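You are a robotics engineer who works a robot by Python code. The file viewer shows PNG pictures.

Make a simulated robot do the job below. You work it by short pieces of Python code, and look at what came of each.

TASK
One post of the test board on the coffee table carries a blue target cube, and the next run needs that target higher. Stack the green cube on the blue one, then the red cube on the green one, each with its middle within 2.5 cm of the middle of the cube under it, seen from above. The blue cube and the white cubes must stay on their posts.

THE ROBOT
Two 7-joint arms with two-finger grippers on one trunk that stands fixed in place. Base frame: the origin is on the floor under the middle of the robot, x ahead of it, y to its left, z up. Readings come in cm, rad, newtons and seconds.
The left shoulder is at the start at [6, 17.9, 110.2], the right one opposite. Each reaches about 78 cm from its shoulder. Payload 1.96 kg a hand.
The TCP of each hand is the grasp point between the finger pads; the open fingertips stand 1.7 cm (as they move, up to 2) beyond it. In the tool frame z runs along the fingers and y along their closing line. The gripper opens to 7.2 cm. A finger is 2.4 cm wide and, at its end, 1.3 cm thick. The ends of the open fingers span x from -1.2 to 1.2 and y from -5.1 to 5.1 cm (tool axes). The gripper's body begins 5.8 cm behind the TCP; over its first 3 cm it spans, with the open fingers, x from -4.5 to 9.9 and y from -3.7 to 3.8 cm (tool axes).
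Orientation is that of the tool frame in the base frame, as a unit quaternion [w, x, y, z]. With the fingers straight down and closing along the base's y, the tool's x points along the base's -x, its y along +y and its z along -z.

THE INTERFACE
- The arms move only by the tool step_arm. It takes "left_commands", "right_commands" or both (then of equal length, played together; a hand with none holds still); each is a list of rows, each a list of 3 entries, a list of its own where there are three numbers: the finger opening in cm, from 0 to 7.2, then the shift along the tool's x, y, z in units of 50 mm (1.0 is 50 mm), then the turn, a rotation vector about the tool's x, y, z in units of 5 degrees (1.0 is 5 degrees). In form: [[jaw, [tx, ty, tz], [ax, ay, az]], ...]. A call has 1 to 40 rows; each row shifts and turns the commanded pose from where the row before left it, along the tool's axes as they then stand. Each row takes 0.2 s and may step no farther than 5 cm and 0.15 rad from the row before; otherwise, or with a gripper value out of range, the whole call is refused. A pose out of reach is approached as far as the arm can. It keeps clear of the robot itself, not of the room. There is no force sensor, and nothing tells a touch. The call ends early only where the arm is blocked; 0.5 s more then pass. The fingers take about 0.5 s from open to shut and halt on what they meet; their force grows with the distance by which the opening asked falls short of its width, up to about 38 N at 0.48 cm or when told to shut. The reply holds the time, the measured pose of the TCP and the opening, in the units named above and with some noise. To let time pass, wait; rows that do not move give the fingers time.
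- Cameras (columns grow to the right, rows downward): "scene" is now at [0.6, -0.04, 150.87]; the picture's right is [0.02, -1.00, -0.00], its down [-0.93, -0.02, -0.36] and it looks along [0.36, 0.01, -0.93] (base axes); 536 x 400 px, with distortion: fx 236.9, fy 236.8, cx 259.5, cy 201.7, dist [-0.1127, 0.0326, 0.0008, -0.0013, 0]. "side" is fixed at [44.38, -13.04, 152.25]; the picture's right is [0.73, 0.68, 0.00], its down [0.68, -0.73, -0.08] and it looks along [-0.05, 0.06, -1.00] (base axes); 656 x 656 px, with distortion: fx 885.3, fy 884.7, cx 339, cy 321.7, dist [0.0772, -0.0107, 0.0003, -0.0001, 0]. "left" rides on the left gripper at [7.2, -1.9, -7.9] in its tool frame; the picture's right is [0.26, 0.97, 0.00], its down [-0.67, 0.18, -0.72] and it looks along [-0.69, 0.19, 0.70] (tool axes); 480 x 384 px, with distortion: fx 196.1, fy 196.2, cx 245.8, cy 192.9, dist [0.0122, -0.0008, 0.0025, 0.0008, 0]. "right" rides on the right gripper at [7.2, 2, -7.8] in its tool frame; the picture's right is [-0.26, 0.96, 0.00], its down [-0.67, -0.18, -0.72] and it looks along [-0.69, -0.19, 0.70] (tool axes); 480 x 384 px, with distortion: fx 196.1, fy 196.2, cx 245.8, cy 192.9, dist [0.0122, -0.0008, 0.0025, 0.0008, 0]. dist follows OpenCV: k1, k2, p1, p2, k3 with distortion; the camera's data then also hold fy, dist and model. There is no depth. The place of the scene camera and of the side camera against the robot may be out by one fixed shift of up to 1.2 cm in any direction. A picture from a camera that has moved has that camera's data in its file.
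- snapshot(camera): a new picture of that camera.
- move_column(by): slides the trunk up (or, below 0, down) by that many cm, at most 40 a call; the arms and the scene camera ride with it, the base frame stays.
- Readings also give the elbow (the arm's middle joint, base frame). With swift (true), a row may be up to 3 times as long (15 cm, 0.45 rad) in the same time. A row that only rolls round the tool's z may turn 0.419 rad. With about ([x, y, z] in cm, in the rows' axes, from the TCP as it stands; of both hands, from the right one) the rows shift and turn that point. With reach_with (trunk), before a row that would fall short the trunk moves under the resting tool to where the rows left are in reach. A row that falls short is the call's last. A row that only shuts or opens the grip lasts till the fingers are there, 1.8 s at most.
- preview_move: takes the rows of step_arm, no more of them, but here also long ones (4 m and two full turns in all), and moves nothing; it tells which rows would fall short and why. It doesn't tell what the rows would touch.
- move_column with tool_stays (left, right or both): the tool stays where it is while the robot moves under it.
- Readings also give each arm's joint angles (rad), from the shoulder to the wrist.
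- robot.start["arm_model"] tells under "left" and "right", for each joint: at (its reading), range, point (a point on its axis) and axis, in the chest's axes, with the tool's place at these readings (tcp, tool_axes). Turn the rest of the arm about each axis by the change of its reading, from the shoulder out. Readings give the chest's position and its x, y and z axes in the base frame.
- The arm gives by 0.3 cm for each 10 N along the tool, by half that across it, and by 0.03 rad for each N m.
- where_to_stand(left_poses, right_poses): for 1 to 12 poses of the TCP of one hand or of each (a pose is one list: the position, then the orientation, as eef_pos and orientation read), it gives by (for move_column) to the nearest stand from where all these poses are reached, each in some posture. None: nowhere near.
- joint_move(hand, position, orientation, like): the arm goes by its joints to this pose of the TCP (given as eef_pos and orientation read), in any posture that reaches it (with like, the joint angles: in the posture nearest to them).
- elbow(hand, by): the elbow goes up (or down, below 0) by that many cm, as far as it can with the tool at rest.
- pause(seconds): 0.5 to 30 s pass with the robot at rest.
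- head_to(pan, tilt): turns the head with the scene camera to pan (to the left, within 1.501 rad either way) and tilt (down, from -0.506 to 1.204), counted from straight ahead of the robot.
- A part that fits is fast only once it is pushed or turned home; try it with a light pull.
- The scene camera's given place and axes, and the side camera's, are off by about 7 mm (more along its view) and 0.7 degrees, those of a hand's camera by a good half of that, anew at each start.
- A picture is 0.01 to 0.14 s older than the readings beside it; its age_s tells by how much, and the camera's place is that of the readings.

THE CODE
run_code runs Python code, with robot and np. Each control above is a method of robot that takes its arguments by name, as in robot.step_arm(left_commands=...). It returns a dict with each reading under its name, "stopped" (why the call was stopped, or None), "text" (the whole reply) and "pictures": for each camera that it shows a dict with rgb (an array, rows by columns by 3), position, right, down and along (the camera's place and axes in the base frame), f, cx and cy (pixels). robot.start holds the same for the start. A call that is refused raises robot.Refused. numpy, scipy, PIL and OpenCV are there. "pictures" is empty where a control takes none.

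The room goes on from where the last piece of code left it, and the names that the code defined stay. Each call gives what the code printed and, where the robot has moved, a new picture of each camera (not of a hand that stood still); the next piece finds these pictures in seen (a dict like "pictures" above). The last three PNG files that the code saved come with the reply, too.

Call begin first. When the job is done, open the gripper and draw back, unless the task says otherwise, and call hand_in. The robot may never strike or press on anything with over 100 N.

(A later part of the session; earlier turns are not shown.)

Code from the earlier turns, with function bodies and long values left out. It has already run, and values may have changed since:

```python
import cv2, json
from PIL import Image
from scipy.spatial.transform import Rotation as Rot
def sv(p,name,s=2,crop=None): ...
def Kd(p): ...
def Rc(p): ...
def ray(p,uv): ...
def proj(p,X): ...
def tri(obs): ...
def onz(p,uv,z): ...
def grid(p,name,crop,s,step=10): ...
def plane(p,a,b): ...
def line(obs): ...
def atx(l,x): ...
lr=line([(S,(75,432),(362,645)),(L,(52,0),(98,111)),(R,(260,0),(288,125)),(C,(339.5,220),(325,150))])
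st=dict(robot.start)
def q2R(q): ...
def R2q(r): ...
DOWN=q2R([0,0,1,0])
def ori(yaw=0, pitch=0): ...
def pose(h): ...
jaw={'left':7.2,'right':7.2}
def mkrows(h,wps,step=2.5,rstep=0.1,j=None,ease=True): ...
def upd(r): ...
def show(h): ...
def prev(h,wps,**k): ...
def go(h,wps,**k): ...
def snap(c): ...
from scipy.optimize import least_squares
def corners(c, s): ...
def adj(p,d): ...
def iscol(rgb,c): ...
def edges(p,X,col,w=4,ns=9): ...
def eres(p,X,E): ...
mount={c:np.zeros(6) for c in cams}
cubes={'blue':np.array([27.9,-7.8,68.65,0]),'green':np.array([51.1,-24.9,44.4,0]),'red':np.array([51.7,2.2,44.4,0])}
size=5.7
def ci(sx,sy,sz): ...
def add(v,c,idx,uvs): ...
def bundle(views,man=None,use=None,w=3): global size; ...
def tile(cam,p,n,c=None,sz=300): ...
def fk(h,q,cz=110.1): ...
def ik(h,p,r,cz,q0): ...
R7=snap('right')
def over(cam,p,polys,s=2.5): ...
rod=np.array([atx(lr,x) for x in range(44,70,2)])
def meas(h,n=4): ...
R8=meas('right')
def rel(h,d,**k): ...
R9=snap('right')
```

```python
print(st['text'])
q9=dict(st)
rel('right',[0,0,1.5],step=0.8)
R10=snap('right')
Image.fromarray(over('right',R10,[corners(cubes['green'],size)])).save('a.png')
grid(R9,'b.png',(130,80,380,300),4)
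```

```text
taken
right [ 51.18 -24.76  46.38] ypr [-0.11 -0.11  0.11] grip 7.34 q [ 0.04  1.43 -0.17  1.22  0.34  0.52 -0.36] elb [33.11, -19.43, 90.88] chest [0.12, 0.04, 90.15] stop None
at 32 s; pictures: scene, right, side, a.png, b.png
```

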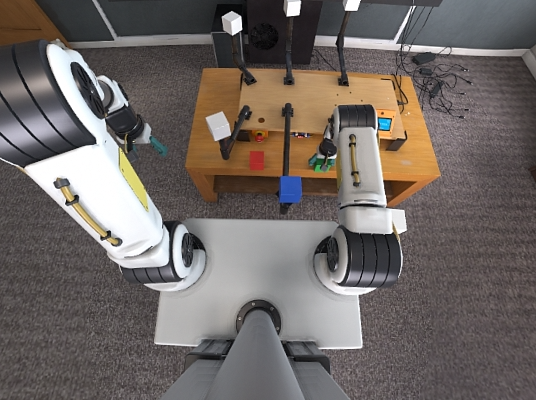

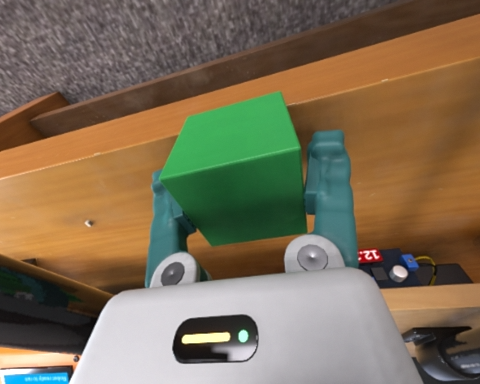

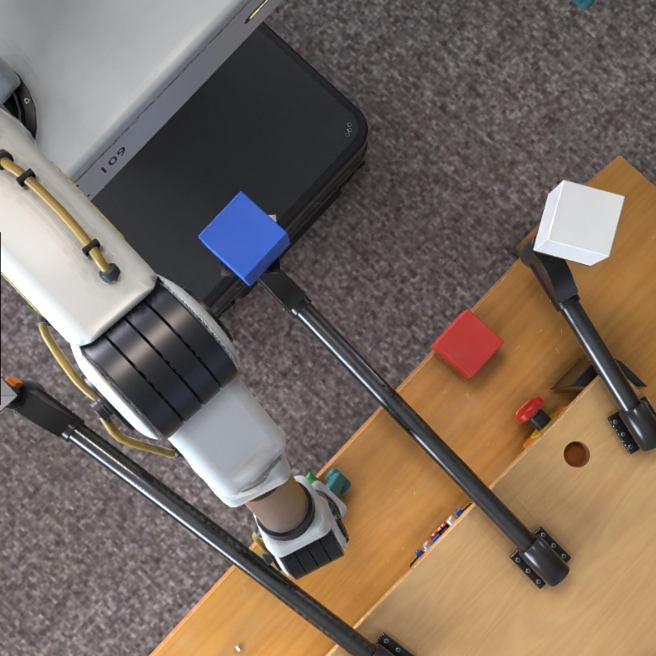

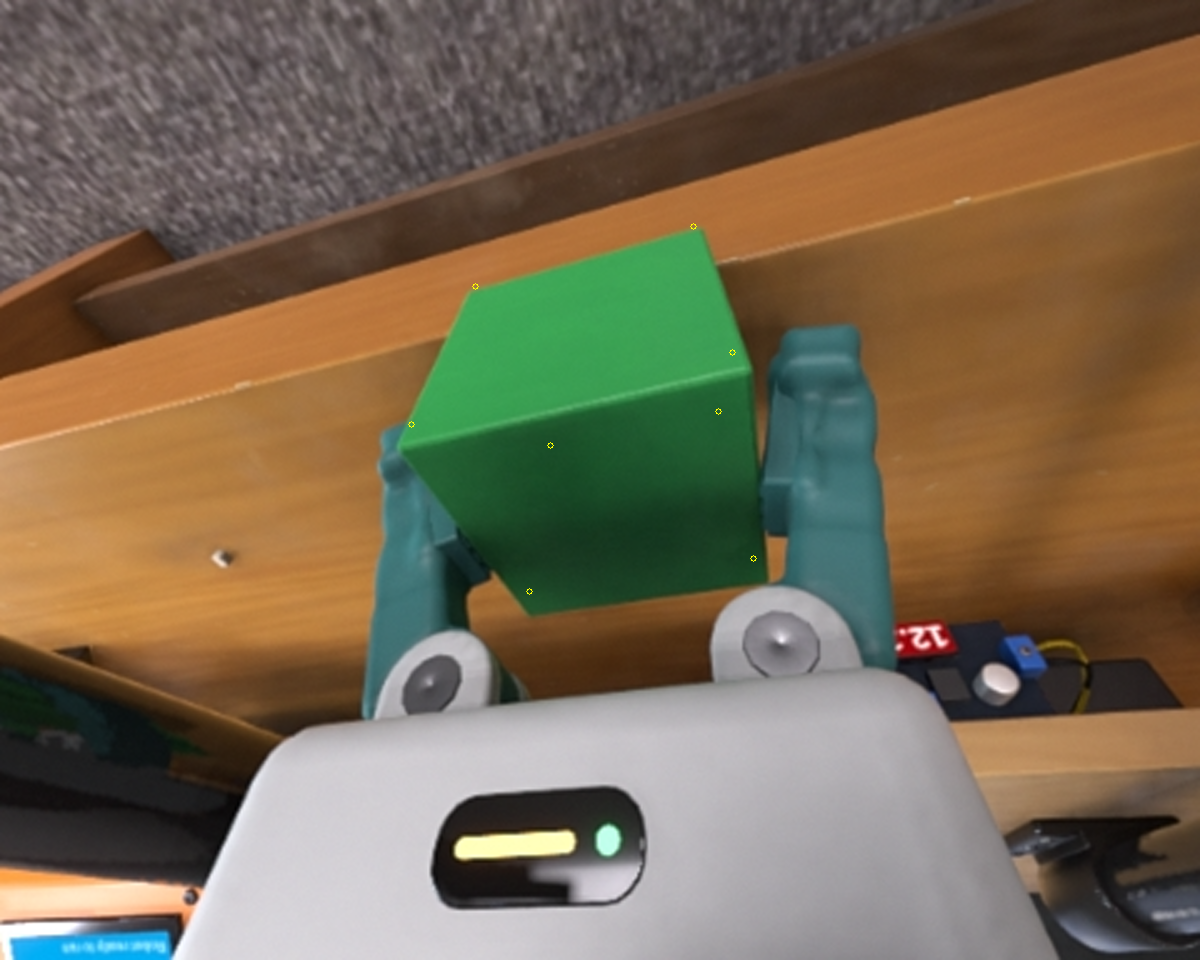

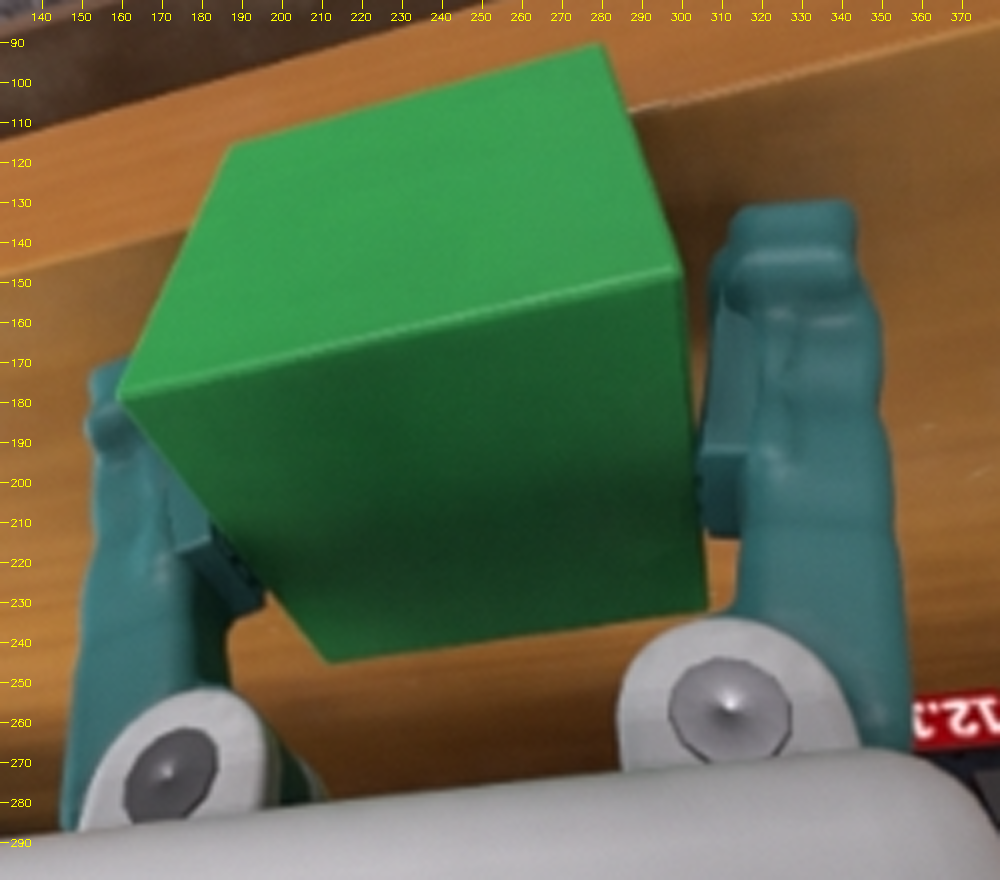

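```python
def toolcam(h,p,s=None):
    s=s or st;pp,r=np.array(s[h+'_eef_pos']),q2R(s[h+'_orientation']);q=adj(p,mount[h])
    q['position']=r.inv().apply(q['position']-pp)
    for k in('right','down','along'): q[k]=r.inv().apply(q[k])
    return q
TC=toolcam('right',R10);print(TC['position'],TC['along'])
def sym(a,b,cam=None):
    cam=cam or TC
    o=least_squares(lambda x:np.r_[proj(cam,x)[0]-a,proj(cam,x*[1,-1,1])[0]-b],[1,3,-1.]);return o.x,np.abs(o.fun).max().round(1)
print('pad top near',sym((304.5,191.5),(182,213)))
print('pad top far',sym((306,213),(196,229)))
print('pivot',sym((312,257),(172,273)))
print('tip inner near',sym((314,131),(174,166)))
print('tip outer near',sym((343,130),(153,173)))
def incube(cam,p,col,c0):
    c=np.array(list(c0)+[0]*(6-len(c0)),float)
    for w in (8,4,3):
        E=edges(cam,corners(c,size),col,w,12)
        o=least_squares(lambda x:eres(cam,corners(x,size),E),c,loss='soft_l1',f_scale=.5);c=o.x
    return c,len(E),np.sqrt(np.mean(o.fun**2)).round(2)
uv=np.array([(187.3,115.5),(280,90),(300.3,146.5),(158.7,178),(211,245),(306.5,231.8)])
ix=[ci(1,-1,1),ci(1,1,1),ci(1,1,-1),ci(1,-1,-1),ci(-1,-1,-1),ci(-1,1,-1)]
o=least_squares(lambda c:(proj(TC,corners(c,size)[ix])-uv).ravel(),[0,0,1,0,0,0.]);print('cube in tool',o.x,np.abs(o.fun).max())
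print(incube(TC,R10,'green',o.x))
grid(R8,'a.png',(130,110,380,300),4)
```

```text
[ 7.32  1.92 -7.75] [-0.69 -0.19  0.7 ]
pad top near (array([ 1.26,  2.74, -2.14]), np.float64(0.2))
pad top far (array([-0.19,  2.73, -2.09]), np.float64(0.7))
pivot (array([ 1.3 ,  2.4 , -4.91]), np.float64(0.2))
tip inner near (array([1.66, 3.96, 1.39]), np.float64(1.3))
tip outer near (array([1.63, 5.21, 1.05]), np.float64(0.2))
cube in tool [ 0.31 -0.09  1.18  0.35  0.52  0.27] 0.32587428256971407
(array([ 0.31, -0.08,  1.14,  0.32, -0.21,  0.27]), 57, np.float64(0.1))
at 32 s; pictures: a.png
```

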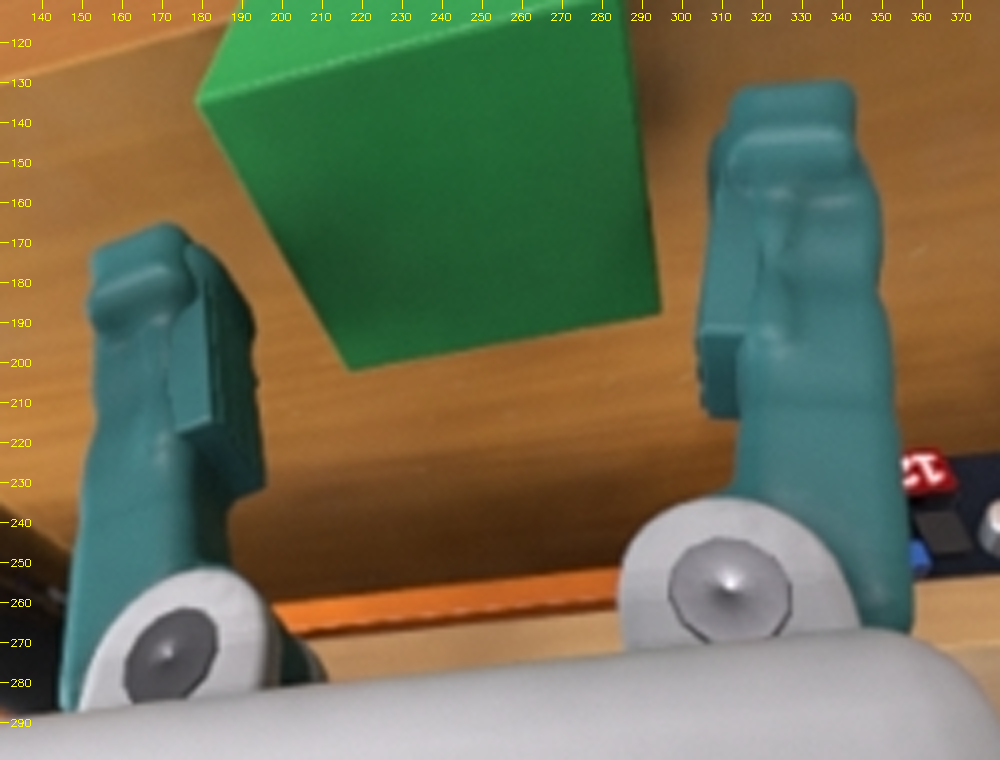

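```python
cg=np.array([0.31,-0.08,1.14,0.32,-0.21,0.27])
TCs={'right':TC}
def held(h,col,c0):
    p=snap(h);c,n,e=incube(TCs[h],p,col,c0);pp,r=pose(h)
    print('  cube in tool',c,n,e,'base',pp+r.apply(c[:3]),'grip',st[h+'_grip_width'],'t',st['t']);return c
def grip(h,j,n=3):
    jaw[h]=j;upd(robot.step_arm(**{h+'_commands':[[float(j),[0,0,0],[0,0,0]]]*n}));show(h)
rel('right',[2.5,0,0],step=0.6)
cg=held('right','green',cg)
grip('right',0.0,5);cg=held('right','green',cg)
upd(robot.pause(seconds=3));cg=held('right','green',cg)
grip('right',7.2,5);cg=held('right','green',cg)
```

```text
right [ 53.63 -24.86  46.24] ypr [-0.11  0.    0.11] grip 7.34 q [ 0.04  1.5  -0.19  1.04  0.33  0.62 -0.32] elb [33.13, -19.35, 88.72] chest [0.14, 0.03, 90.17] stop None
  cube in tool [ 0.31 -0.08  1.15  0.33 -0.22  0.27] 57 0.09 base [ 53.32 -24.94  45.09] grip 7.34 t 33.4
right [ 53.59 -24.86  46.22] ypr [-0.11  0.    0.11] grip 7.27 q [ 0.04  1.5  -0.19  1.04  0.33  0.62 -0.32] elb [33.3, -19.63, 88.83] chest [0.14, 0.03, 90.17] stop None
  cube in tool [ 0.31 -0.08  1.15  0.32 -0.22  0.28] 57 0.1 base [ 53.28 -24.94  45.07] grip 7.27 t 35.0
  cube in tool [ 0.31 -0.08  1.15  0.33 -0.22  0.27] 57 0.09 base [ 53.28 -24.94  45.07] grip 7.27 t 38.0
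right [ 53.65 -24.85  46.2 ] ypr [-0.11  0.23 -0.  ] grip 7.27 q [ 0.04  1.5  -0.19  1.03  0.33  0.63 -0.31] elb [32.92, -19.46, 88.54] chest [0.14, 0.03, 90.17] stop None
  cube in tool [ 0.31 -0.08  1.15  0.31 -0.22  0.28] 57 0.09 base [ 53.34 -24.93  45.06] grip 7.27 t 39.2
at 39 s; pictures: scene, right, side
```

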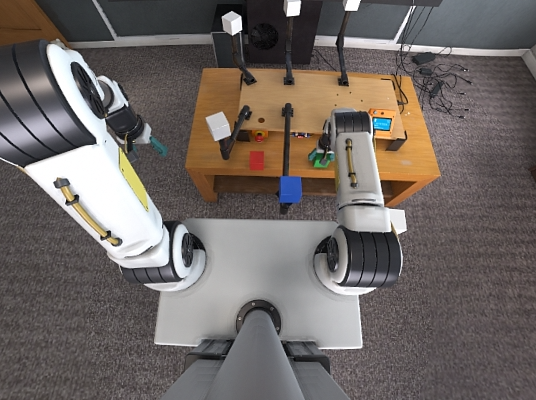

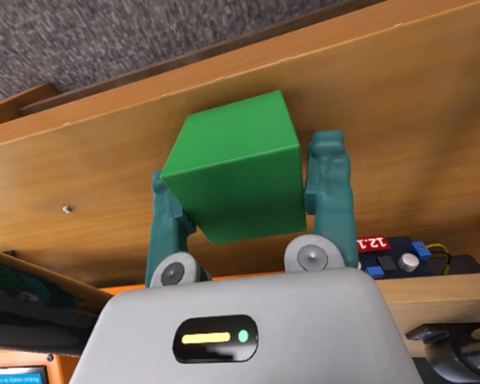

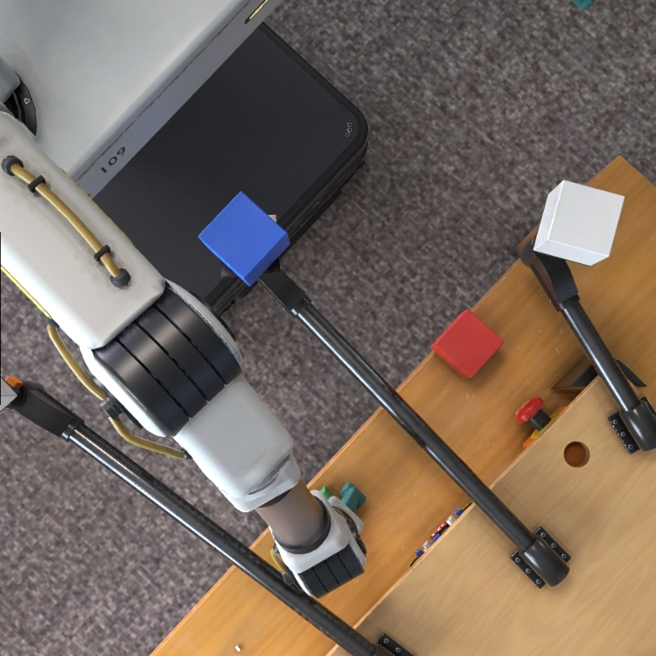

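```python
for j in (7.1,7.2,7.0,7.2):
    grip('right',j,4);cg=held('right','green',cg)
```

```text
right [ 53.65 -24.85  46.23] ypr [-0.11  0.23 -0.11] grip 7.2 q [ 0.03  1.5  -0.19  1.03  0.33  0.63 -0.31] elb [32.92, -19.46, 88.54] chest [0.14, 0.03, 90.18] stop None
  cube in tool [ 0.31 -0.08  1.15  0.33 -0.22  0.27] 57 0.09 base [ 53.34 -24.94  45.09] grip 7.2 t 40.6
right [ 53.65 -24.85  46.22] ypr [-0.11  0.23 -0.11] grip 7.2 q [ 0.03  1.5  -0.19  1.03  0.33  0.63 -0.31] elb [32.92, -19.46, 88.54] chest [0.14, 0.03, 90.18] stop None
  cube in tool [ 0.31 -0.08  1.15  0.32 -0.22  0.28] 57 0.1 base [ 53.34 -24.94  45.08] grip 7.2 t 41.6
right [ 53.65 -24.85  46.23] ypr [-0.11  0.23 -0.11] grip 7.2 q [ 0.03  1.5  -0.19  1.03  0.33  0.63 -0.31] elb [32.92, -19.46, 88.54] chest [0.14, 0.03, 90.18] stop None
  cube in tool [ 0.31 -0.08  1.15  0.33 -0.22  0.27] 57 0.09 base [ 53.34 -24.94  45.09] grip 7.2 t 42.6
right [ 53.65 -24.85  46.23] ypr [-0.11  0.23 -0.11] grip 7.2 q [ 0.03  1.5  -0.19  1.03  0.33  0.63 -0.31] elb [32.92, -19.46, 88.54] chest [0.14, 0.03, 90.18] stop None
  cube in tool [ 0.31 -0.08  1.15  0.31 -0.22  0.28] 57 0.09 base [ 53.34 -24.94  45.09] grip 7.2 t 43.6
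at 44 s; pictures: scene, side
```

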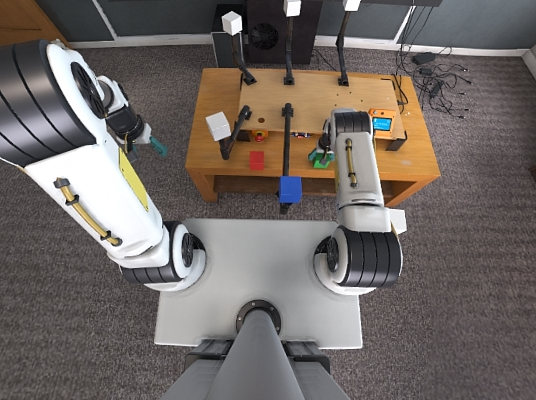

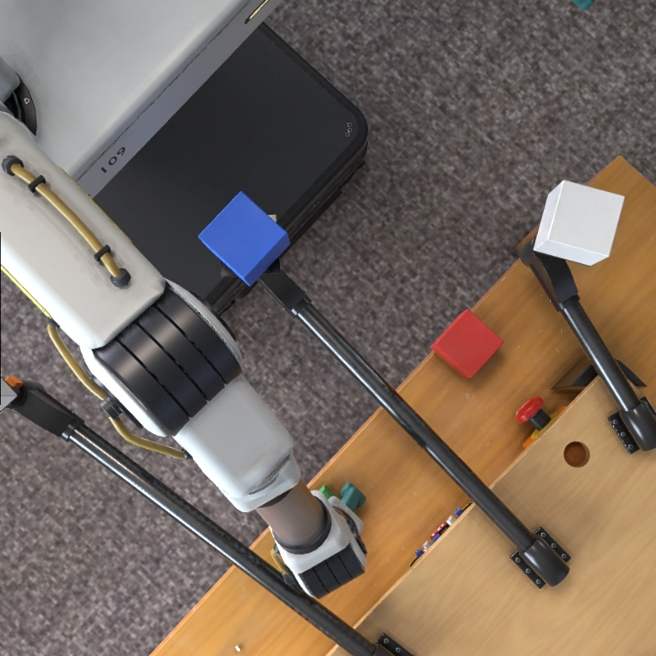

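```python
grip('right',0.0,3)
go('right',[([53.6,-24.8,60],ori(0))],step=1.5)
cg=held('right','green',cg)
Mrel=Rot.from_matrix(np.array([[0,0,1],[-1,0,0],[0,-1,0]]).T)  # left axes in right tool frame
def hand_cfg(Pc,phi,pit):
    Rr=Rot.from_euler('y',-pit,degrees=True)*Rot.from_euler('x',phi,degrees=True)*DOWN
    Rl=Rr*Mrel
    return (np.array(Pc)-Rr.apply(cg[:3]),Rr),(np.array(Pc)-Rl.apply([0,0,2.6]),Rl)
for Pc in ([50,-2,86],[55,-2,88]):
 for phi in (30,45):
  for pit in (0,20,35):
    a,b=hand_cfg(Pc,phi,pit)
    qa,ea=ik('right',*a,110,[0,.5,0,1.9,0,.7,0]);qb,eb=ik('left',*b,110,[0,.5,0,1.9,0,.7,1.])
    print(Pc,phi,pit,qa,round(ea,2),qb,round(eb,2))
```

```text
right [ 53.59 -24.84  46.22] ypr [-0.11  0.11 -0.11] grip 6.79 q [ 0.03  1.5  -0.19  1.04  0.33  0.62 -0.31] elb [33.15, -19.48, 88.62] chest [0.14, 0.03, 90.18] stop None
right [ 53.71 -25.05  60.18] ypr [ 0.23 -0.11  0.11] grip 6.79 q [-0.01  1.06 -0.23  1.39  0.31  0.72 -0.34] elb [31.08, -18.5, 100.35] chest [0.18, 0.05, 90.11] stop None
  cube in tool [ 0.31 -0.08  1.15  0.33 -0.22  0.27] 57 0.09 base [ 53.41 -25.13  59.03] grip 6.79 t 47.7
[50, -2, 86] 30 0 [-0.1   0.84  0.04  1.62  0.75  0.76 -0.45] 0.0 [-0.04  1.01 -0.01  1.58 -1.84 -1.12  0.63] 0.0
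[50, -2, 86] 30 20 [-0.11  0.73  0.04  1.9   1.37  0.45 -1.21] 0.0 [-0.03  0.95  0.01  1.75 -1.6  -1.03  0.11] 0.0
[50, -2, 86] 30 35 [-0.12  0.72  0.06  2.06 -0.97 -0.49  1.03] 0.0 [-0.03  0.95  0.01  1.84 -1.39 -1.05 -0.3 ] 0.0
[50, -2, 86] 45 0 [-0.    0.92  0.05  1.61  1.03  0.91 -0.76] 0.0 [-0.04  0.89  0.08  1.62  1.04  0.87 -2.28] 0.0
[50, -2, 86] 45 20 [-0.01  0.83  0.04  1.84  1.46  0.75 -1.39] 0.0 [-0.12  0.8   0.    1.87 -1.6  -0.73  0.19] 0.0
[50, -2, 86] 45 35 [-0.04  0.82  0.01  1.96  1.87  0.8  -1.93] 0.0 [-0.13  0.79  0.01  2.   -1.18 -0.77 -0.38] 0.0
[55, -2, 88] 30 0 [-0.1   0.94  0.03  1.35  0.65  0.9  -0.31] 0.0 [-0.04  1.09 -0.02  1.32 -1.91 -1.18  0.81] 0.0
[55, -2, 88] 30 20 [-0.09  0.79  0.05  1.68  1.06  0.51 -0.88] 0.0 [-0.03  1.   -0.01  1.53 -1.69 -1.05  0.31] 0.0
[55, -2, 88] 30 35 [-0.12  0.75  0.04  1.86 -1.29 -0.44  1.38] 0.0 [-0.03  0.98  0.    1.64 -1.49 -1.03 -0.1 ] 0.0
[55, -2, 88] 45 0 [ 0.09  1.02  0.19  1.34  0.79  0.96 -0.52] 0.0 [-0.02  0.98  0.11  1.36  0.89  0.96 -2.08] 0.0
[55, -2, 88] 45 20 [-0.    0.89  0.05  1.61  1.28  0.78 -1.15] 0.0 [-0.12  0.85 -0.01  1.64 -1.78 -0.77  0.43] 0.0
[55, -2, 88] 45 35 [-0.02  0.86  0.03  1.76  1.69  0.75 -1.7 ] 0.0 [-0.11  0.82  0.01  1.8  -1.37 -0.73 -0.14] 0.0
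at 48 s; pictures: scene, right, side
```

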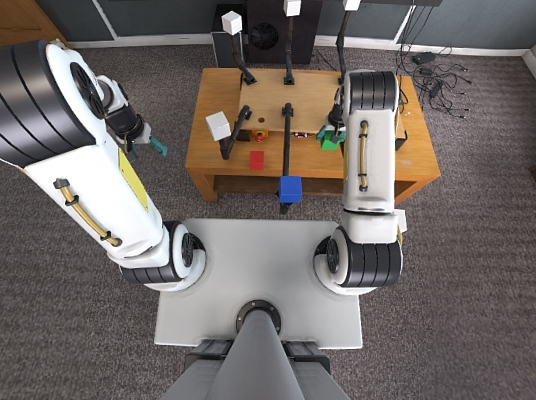

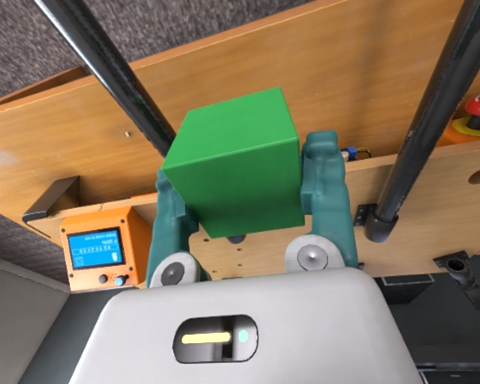

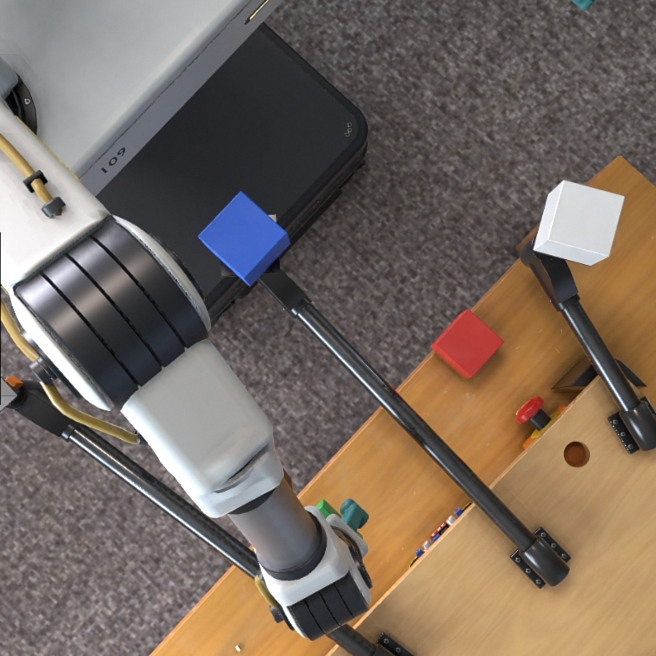

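```python
def incube(cam,p,col,c0):
    cam=dict(cam);cam['rgb']=p['rgb']
    c=np.array(list(c0)+[0]*(6-len(c0)),float)
    for w in (14,8,4,3):
        E=edges(cam,corners(c,size),col,w,12)
        o=least_squares(lambda x:np.r_[eres(cam,corners(x,size),E),.01*(x-c)],c,loss='soft_l1',f_scale=.5);c=o.x
    return c,len(E),np.sqrt(np.mean(o.fun**2)).round(2)
print(incube(TC,seen['right'],'green',cg))
upd(robot.pause(seconds=1));cg=held('right','green',cg)
upd(robot.pause(seconds=1));cg=held('right','green',cg)
```

```text
(array([ 0.45, -0.08,  1.56,  0.54, -0.5 ,  0.23]), 50, np.float64(0.22))
  cube in tool [ 0.45 -0.08  1.56  0.55 -0.46  0.24] 50 0.23 base [ 53.25 -25.13  58.61] grip 6.79 t 48.7
  cube in tool [ 0.45 -0.08  1.55  0.52 -0.48  0.26] 50 0.26 base [ 53.26 -25.13  58.61] grip 6.79 t 49.7
at 50 s; pictures: scene, side
```

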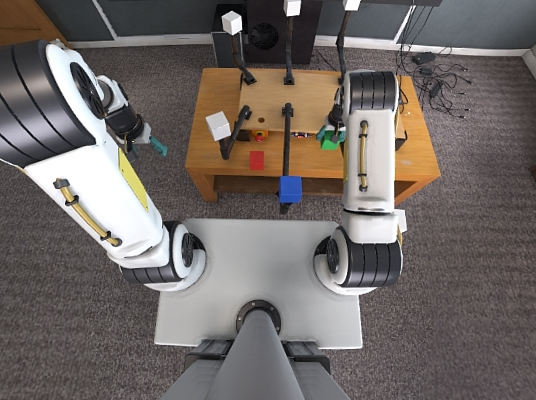

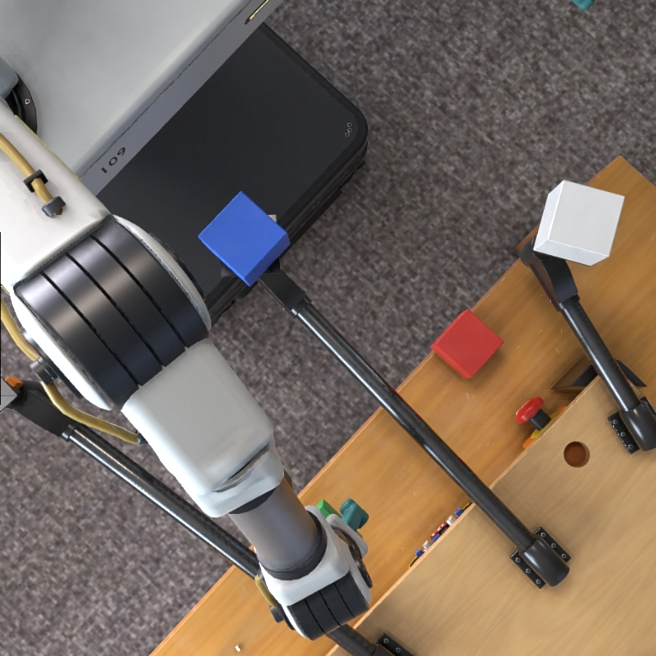

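```python
go('right',[([53.6,-24.85,48.0],ori(0))],step=1.5)
p,_=pose('right');rel('right',[0,0,46.25-p[2]],step=0.4)
cg=held('right','green',cg)
grip('right',7.2,5);cg=held('right','green',cg)
rel('right',[0,0,1.1],step=0.3);cg=held('right','green',cg+[0,0,.5,0,0,0])
```

```text
right [ 53.57 -24.87  47.94] ypr [ 0.23 -0.    0.11] grip 6.79 q [ 0.03  1.44 -0.18  1.11  0.32  0.62 -0.33] elb [33.22, -19.12, 90.48] chest [0.19, 0.05, 90.11] stop None
right [ 53.47 -24.69  46.37] ypr [ 0.23 -0.    0.11] grip 6.79 q [ 0.03  1.49 -0.18  1.06  0.32  0.62 -0.32] elb [33.04, -19.57, 88.87] chest [0.18, 0.05, 90.11] stop None
  cube in tool [ 0.45 -0.08  1.57  0.8   0.08  0.16] 49 0.08 base [ 53.02 -24.77  44.8 ] grip 6.79 t 53.5
right [ 53.52 -24.68  46.38] ypr [0.23 0.   0.  ] grip 7.2 q [ 0.03  1.49 -0.18  1.05  0.32  0.62 -0.32] elb [33.09, -19.37, 88.78] chest [0.18, 0.05, 90.11] stop None
  cube in tool [ 0.42 -0.09  1.59  1.1   0.18  0.32] 61 0.3 base [ 53.1  -24.77  44.79] grip 7.2 t 55.0
right [ 53.42 -24.64  47.33] ypr [0.23 0.   0.  ] grip 7.2 q [ 0.03  1.46 -0.18  1.09  0.32  0.62 -0.32] elb [32.93, -19.14, 89.83] chest [0.18, 0.06, 90.11] stop None
  cube in tool [ 0.43 -0.09  2.58  0.87  0.03  0.42] 64 0.1 base [ 52.99 -24.73  44.75] grip 7.2 t 56.3
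at 56 s; pictures: scene, right, side
```

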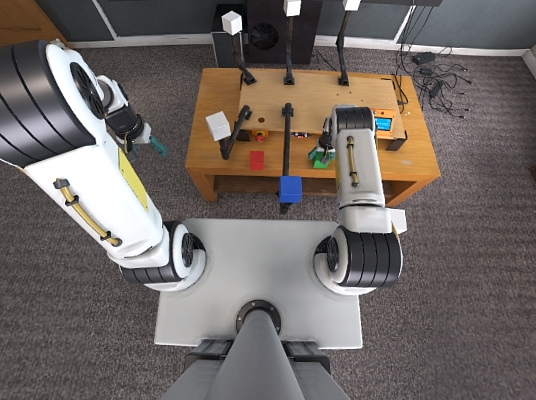

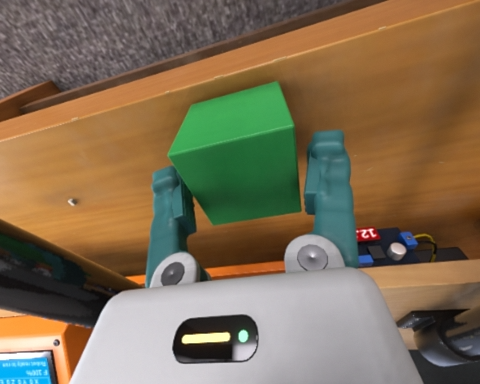

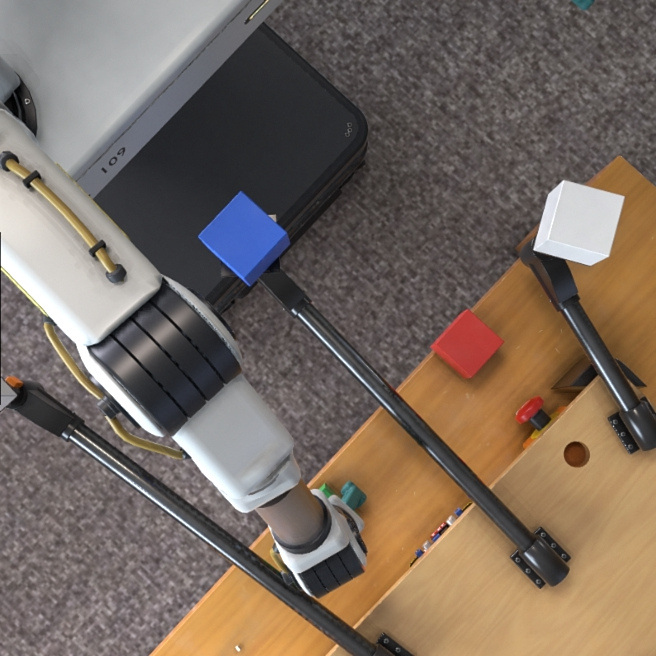

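```python
rel('right',[-0.15,0,0],step=0.3)
grip('right',6.6,2);grip('right',0.0,3);cg=held('right','green',cg)
rel('right',[0,0,2],step=0.5);cg=held('right','green',cg)
upd(robot.pause(seconds=2));cg=held('right','green',cg)
```

```text
right [ 53.31 -24.65  47.3 ] ypr [0.23 0.   0.  ] grip 7.2 q [ 0.03  1.45 -0.18  1.1   0.32  0.61 -0.32] elb [33.33, -19.47, 90.24] chest [0.18, 0.05, 90.11] stop None
right [ 53.38 -24.66  47.34] ypr [0.23 0.11 0.11] grip 6.62 q [ 0.03  1.45 -0.18  1.1   0.32  0.62 -0.32] elb [33.31, -19.1, 89.85] chest [0.18, 0.05, 90.11] stop None
right [ 53.38 -24.76  47.27] ypr [0.23 0.23 0.12] grip 6.16 q [ 0.03  1.45 -0.18  1.09  0.32  0.62 -0.32] elb [33.31, -19.1, 89.85] chest [0.18, 0.05, 90.11] stop None
  cube in tool [ 0.31 -0.09  2.59  0.68 -0.12  0.24] 50 0.06 base [ 53.06 -24.85  44.68] grip 6.16 t 58.7
right [ 53.41 -24.88  49.42] ypr [0.23 0.23 0.12] grip 6.16 q [ 0.01  1.38 -0.21  1.16  0.36  0.63 -0.35] elb [33.13, -18.84, 91.71] chest [0.27, -0.03, 89.98] stop None
  cube in tool [ 0.3  -0.09  2.59  0.57  0.2   0.25] 50 0.09 base [ 53.1  -24.96  46.83] grip 6.16 t 60.0
  cube in tool [ 0.31 -0.08  2.58  0.45  0.18  0.16] 50 0.21 base [ 53.1  -24.96  46.83] grip 6.16 t 62.0
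at 62 s; pictures: scene, right, side
```

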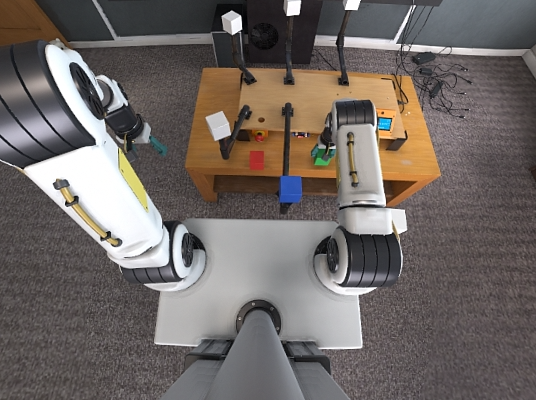

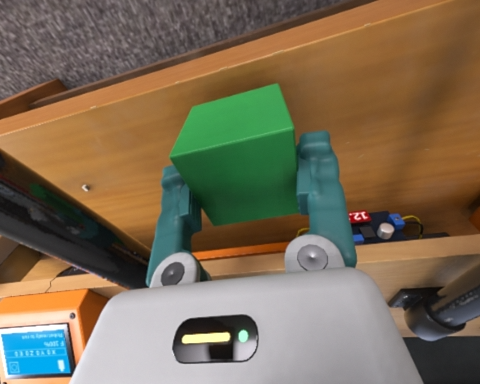

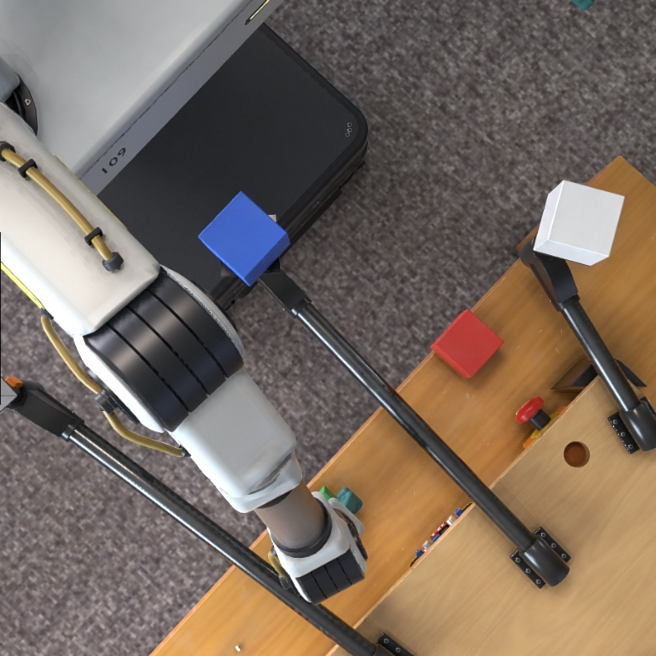

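```python
go('right',[([53.2,-24.5,60],ori(0)),([46,-22,68],ori(0))],step=2)
cg=held('right','green',cg)
upd(robot.move_column(by=23));show('right')
prev('right',[([28.2,-8,89],ori(0)),([28.2,-8,77],ori(0))])
```

```text
right [ 45.9  -21.68  67.92] ypr [-0.34 -0.11 -0.11] grip 6.16 q [-0.15  0.64 -0.28  1.88  0.28  0.65 -0.3 ] elb [24.82, -15.82, 109.61] chest [0.23, -0.01, 89.98] stop None
  cube in tool [ 0.32 -0.08  2.57  0.16 -0.64  0.08] 50 0.17 base [ 45.58 -21.76  65.35] grip 6.16 t 65.2
right [ 45.94 -21.82  90.71] ypr [-0.34 -0.   -0.11] grip 6.16 q [-0.16  0.65 -0.3   1.88  0.3   0.65 -0.32] elb [24.71, -15.93, 132.38] chest [0.27, 0.07, 112.99] stop None
every row is in reach
at 69 s; pictures: scene, right, left, side
```

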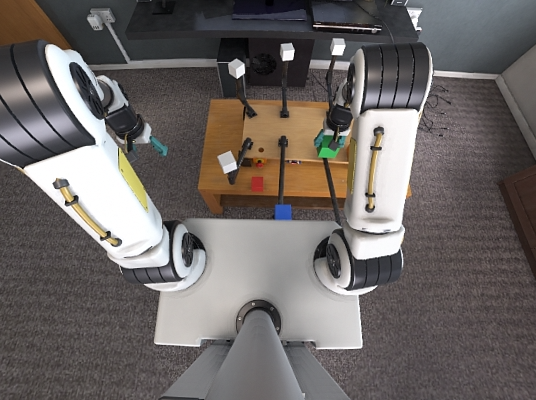

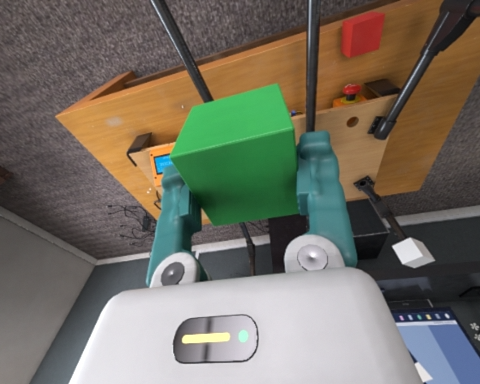

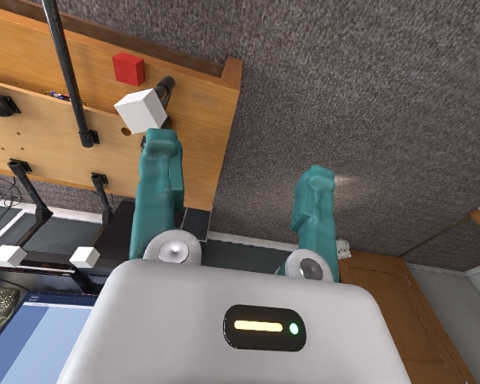

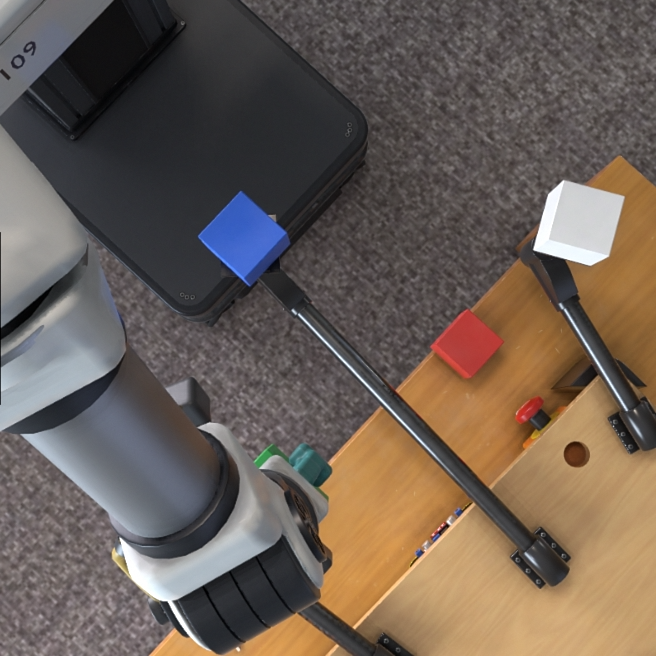

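```python
go('right',[([28.2,-8,87],ori(0)),([28.2,-8,83],ori(0))],step=2)
cg=held('right','green',cg)
p=snap('right');pp,r=pose('right')
def base2tool(h,c):
    pp,r=pose(h);return np.r_[r.inv().apply(np.array(c[:3])-pp),0,0,0]
def infit(cam,p,col,c0,free=(0,1,2,3),ws=(6,4,3)):
    q=adj(p,mount[cam]);c=np.array(list(c0)+[0]*(6-len(c0)),float);free=list(free)
    def full(x):
        d=c.copy();d[free]=x;return d
    for w in ws:
        E=edges(q,corners(c,size),col,w,12)
        o=least_squares(lambda x:np.r_[eres(q,corners(full(x),size),E),.05*(x-c[free])],c[free],loss='soft_l1',f_scale=.5);c=full(o.x)
    return c,len(E),np.sqrt(np.mean(o.fun**2)).round(2)
print(infit('right',p,'blue',cubes['blue']))
Image.fromarray(over('right',p,[corners(cubes['blue'],size)])).save('a.png')
prev('left',[([30,20,88],ori(-90,10)),([29,12,78],ori(-90,35))])
```

```text
right [28.36 -8.01 83.19] ypr [ 0.23 -0.12  0.34] grip 6.16 q [-0.46  0.63 -0.04  2.45  0.44  0.07 -0.01] elb [22.69, -9.79, 132.77] chest [0.22, 0.11, 113.0] stop None
  cube in tool [ 0.31 -0.1   2.58  0.94 -0.29  0.07] 50 0.19 base [28.05 -8.09 80.61] grip 6.16 t 72.0
(array([27.86, -7.99, 69.38,  0.23,  0.  ,  0.  ]), 28, np.float64(0.16))
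every row is in reach
at 72 s; pictures: scene, right, side, a.png
```

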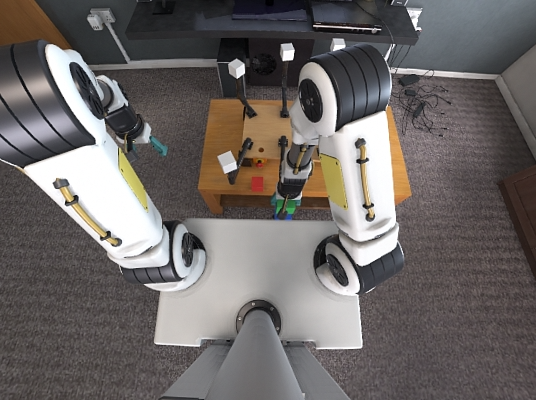

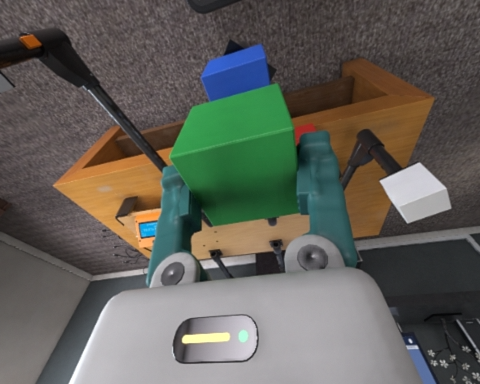

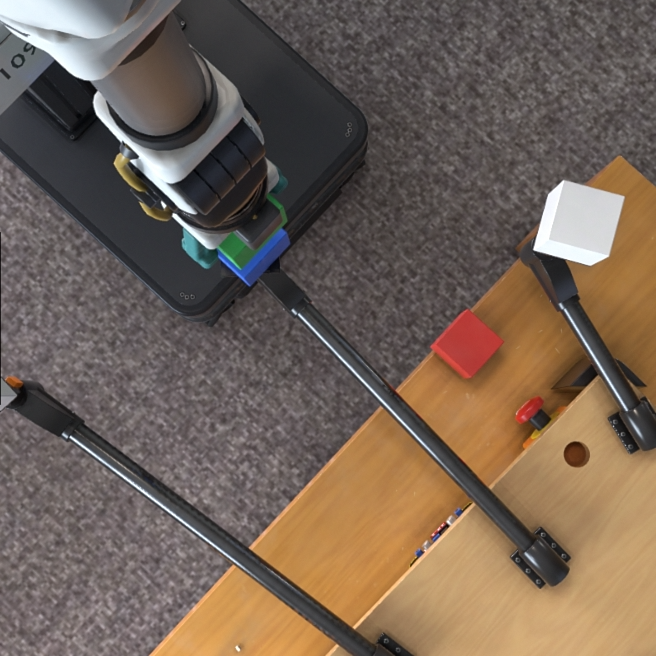

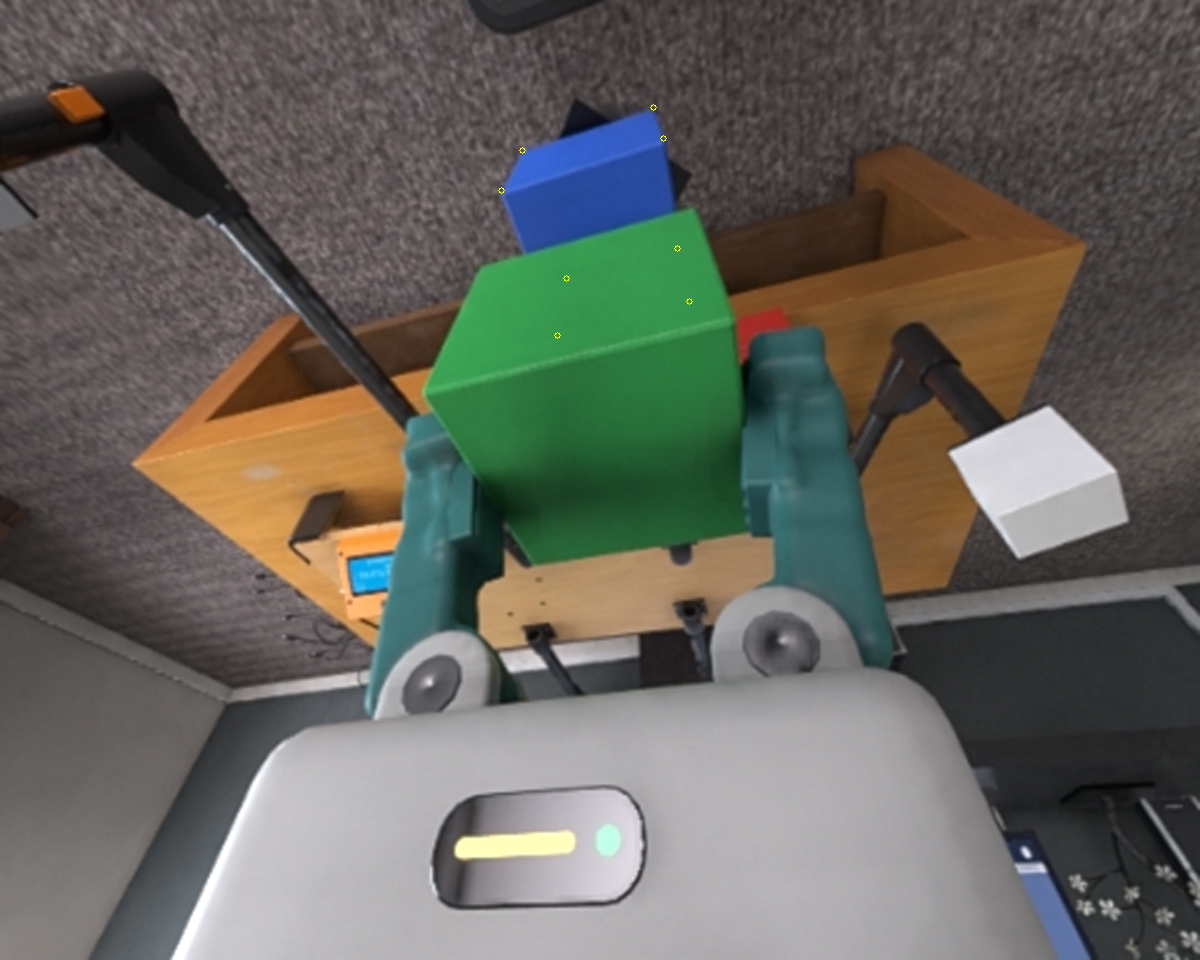

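```python
go('left',[([30,20,88],ori(-90,10)),([29,11,75],ori(-90,35))],step=2.5)
L1=snap('left')
Image.fromarray(over('left',L1,[corners(cubes['blue'],size),corners([28.05,-8.09,80.61,0],size)])).save('a.png')
```

```text
left [28.9  10.99 74.82] ypr [-89.85 -34.9   -0.22] grip 7.18 q [ 0.85  1.29  0.5   2.22  0.24  0.05 -2.42] elb [25.02, 36.83, 117.66] chest [0.11, 0.07, 113.1] stop None
at 77 s; pictures: scene, left, side, a.png
```

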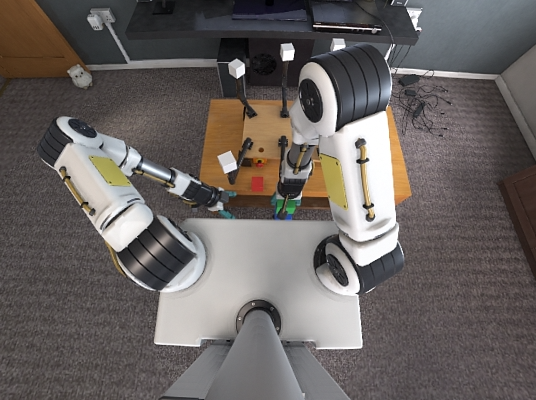

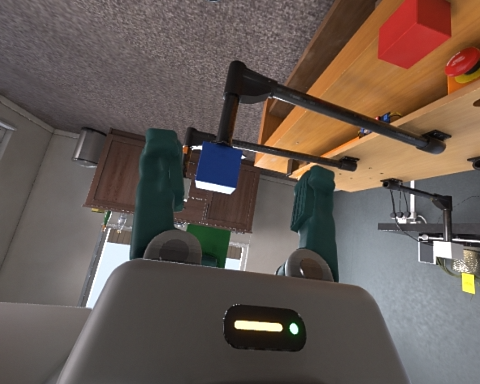

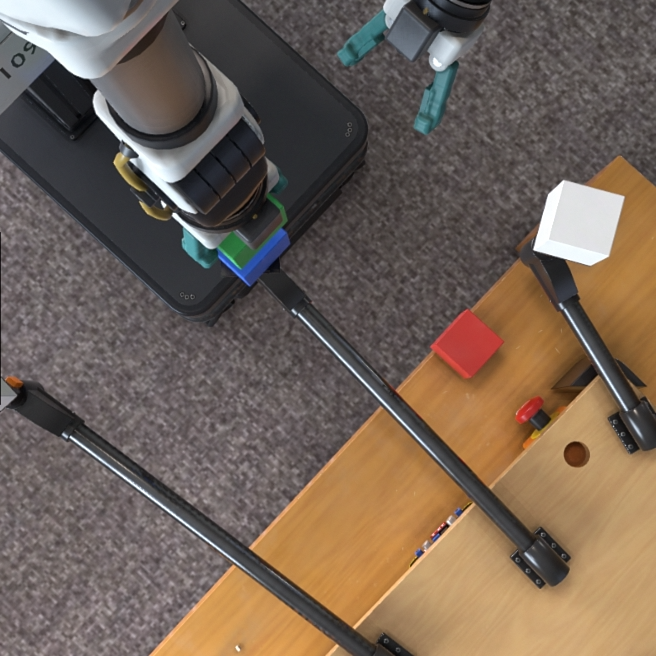

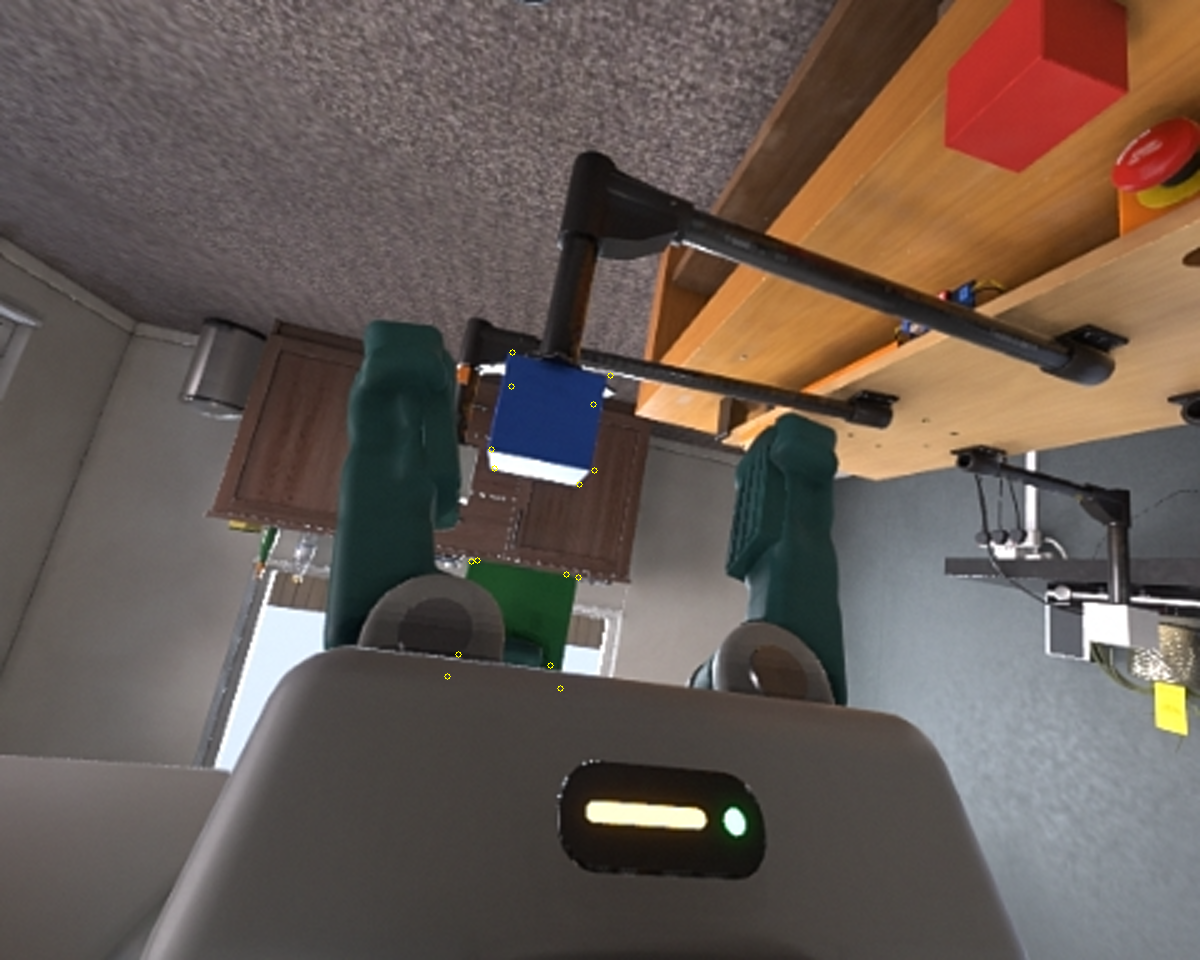

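```python
rel('right',[-0.15,0.05,-4.0],step=0.8)
def both(h,o,col,under,c0,crop):
    c=held(h,col,c0);p=snap(h);print('  under',infit(h,p,under,cubes[under]))
    q=snap(o);im=q['rgb'][crop[1]:crop[3],crop[0]:crop[2]]
    im=(255*(im/255.)**.7).astype(np.uint8)
    Image.fromarray(cv2.resize(im,None,fx=8,fy=8,interpolation=cv2.INTER_CUBIC)[::-1,::-1]).save('a.png')
    return c,q
cg,L2=both('right','left','green','blue',cg,(170,130,280,260))
grid(L2,'b.png',(180,160,260,230),12,5)
```

```text
right [28.13 -7.94 79.14] ypr [ 0.11 -0.11  0.23] grip 6.16 q [-0.38  0.81  0.03  2.38  0.43 -0.05 -0.02] elb [26.19, -9.81, 129.71] chest [0.13, 0.06, 113.1] stop None
  cube in tool [ 0.32 -0.08  2.58  0.58 -0.2   0.15] 50 0.12 base [27.81 -8.02 76.56] grip 6.16 t 79.1
  under (array([27.75, -8.04, 68.99, -0.25,  0.  ,  0.  ]), 22, np.float64(0.3))
at 79 s; pictures: scene, right, side, a.png, b.png
```

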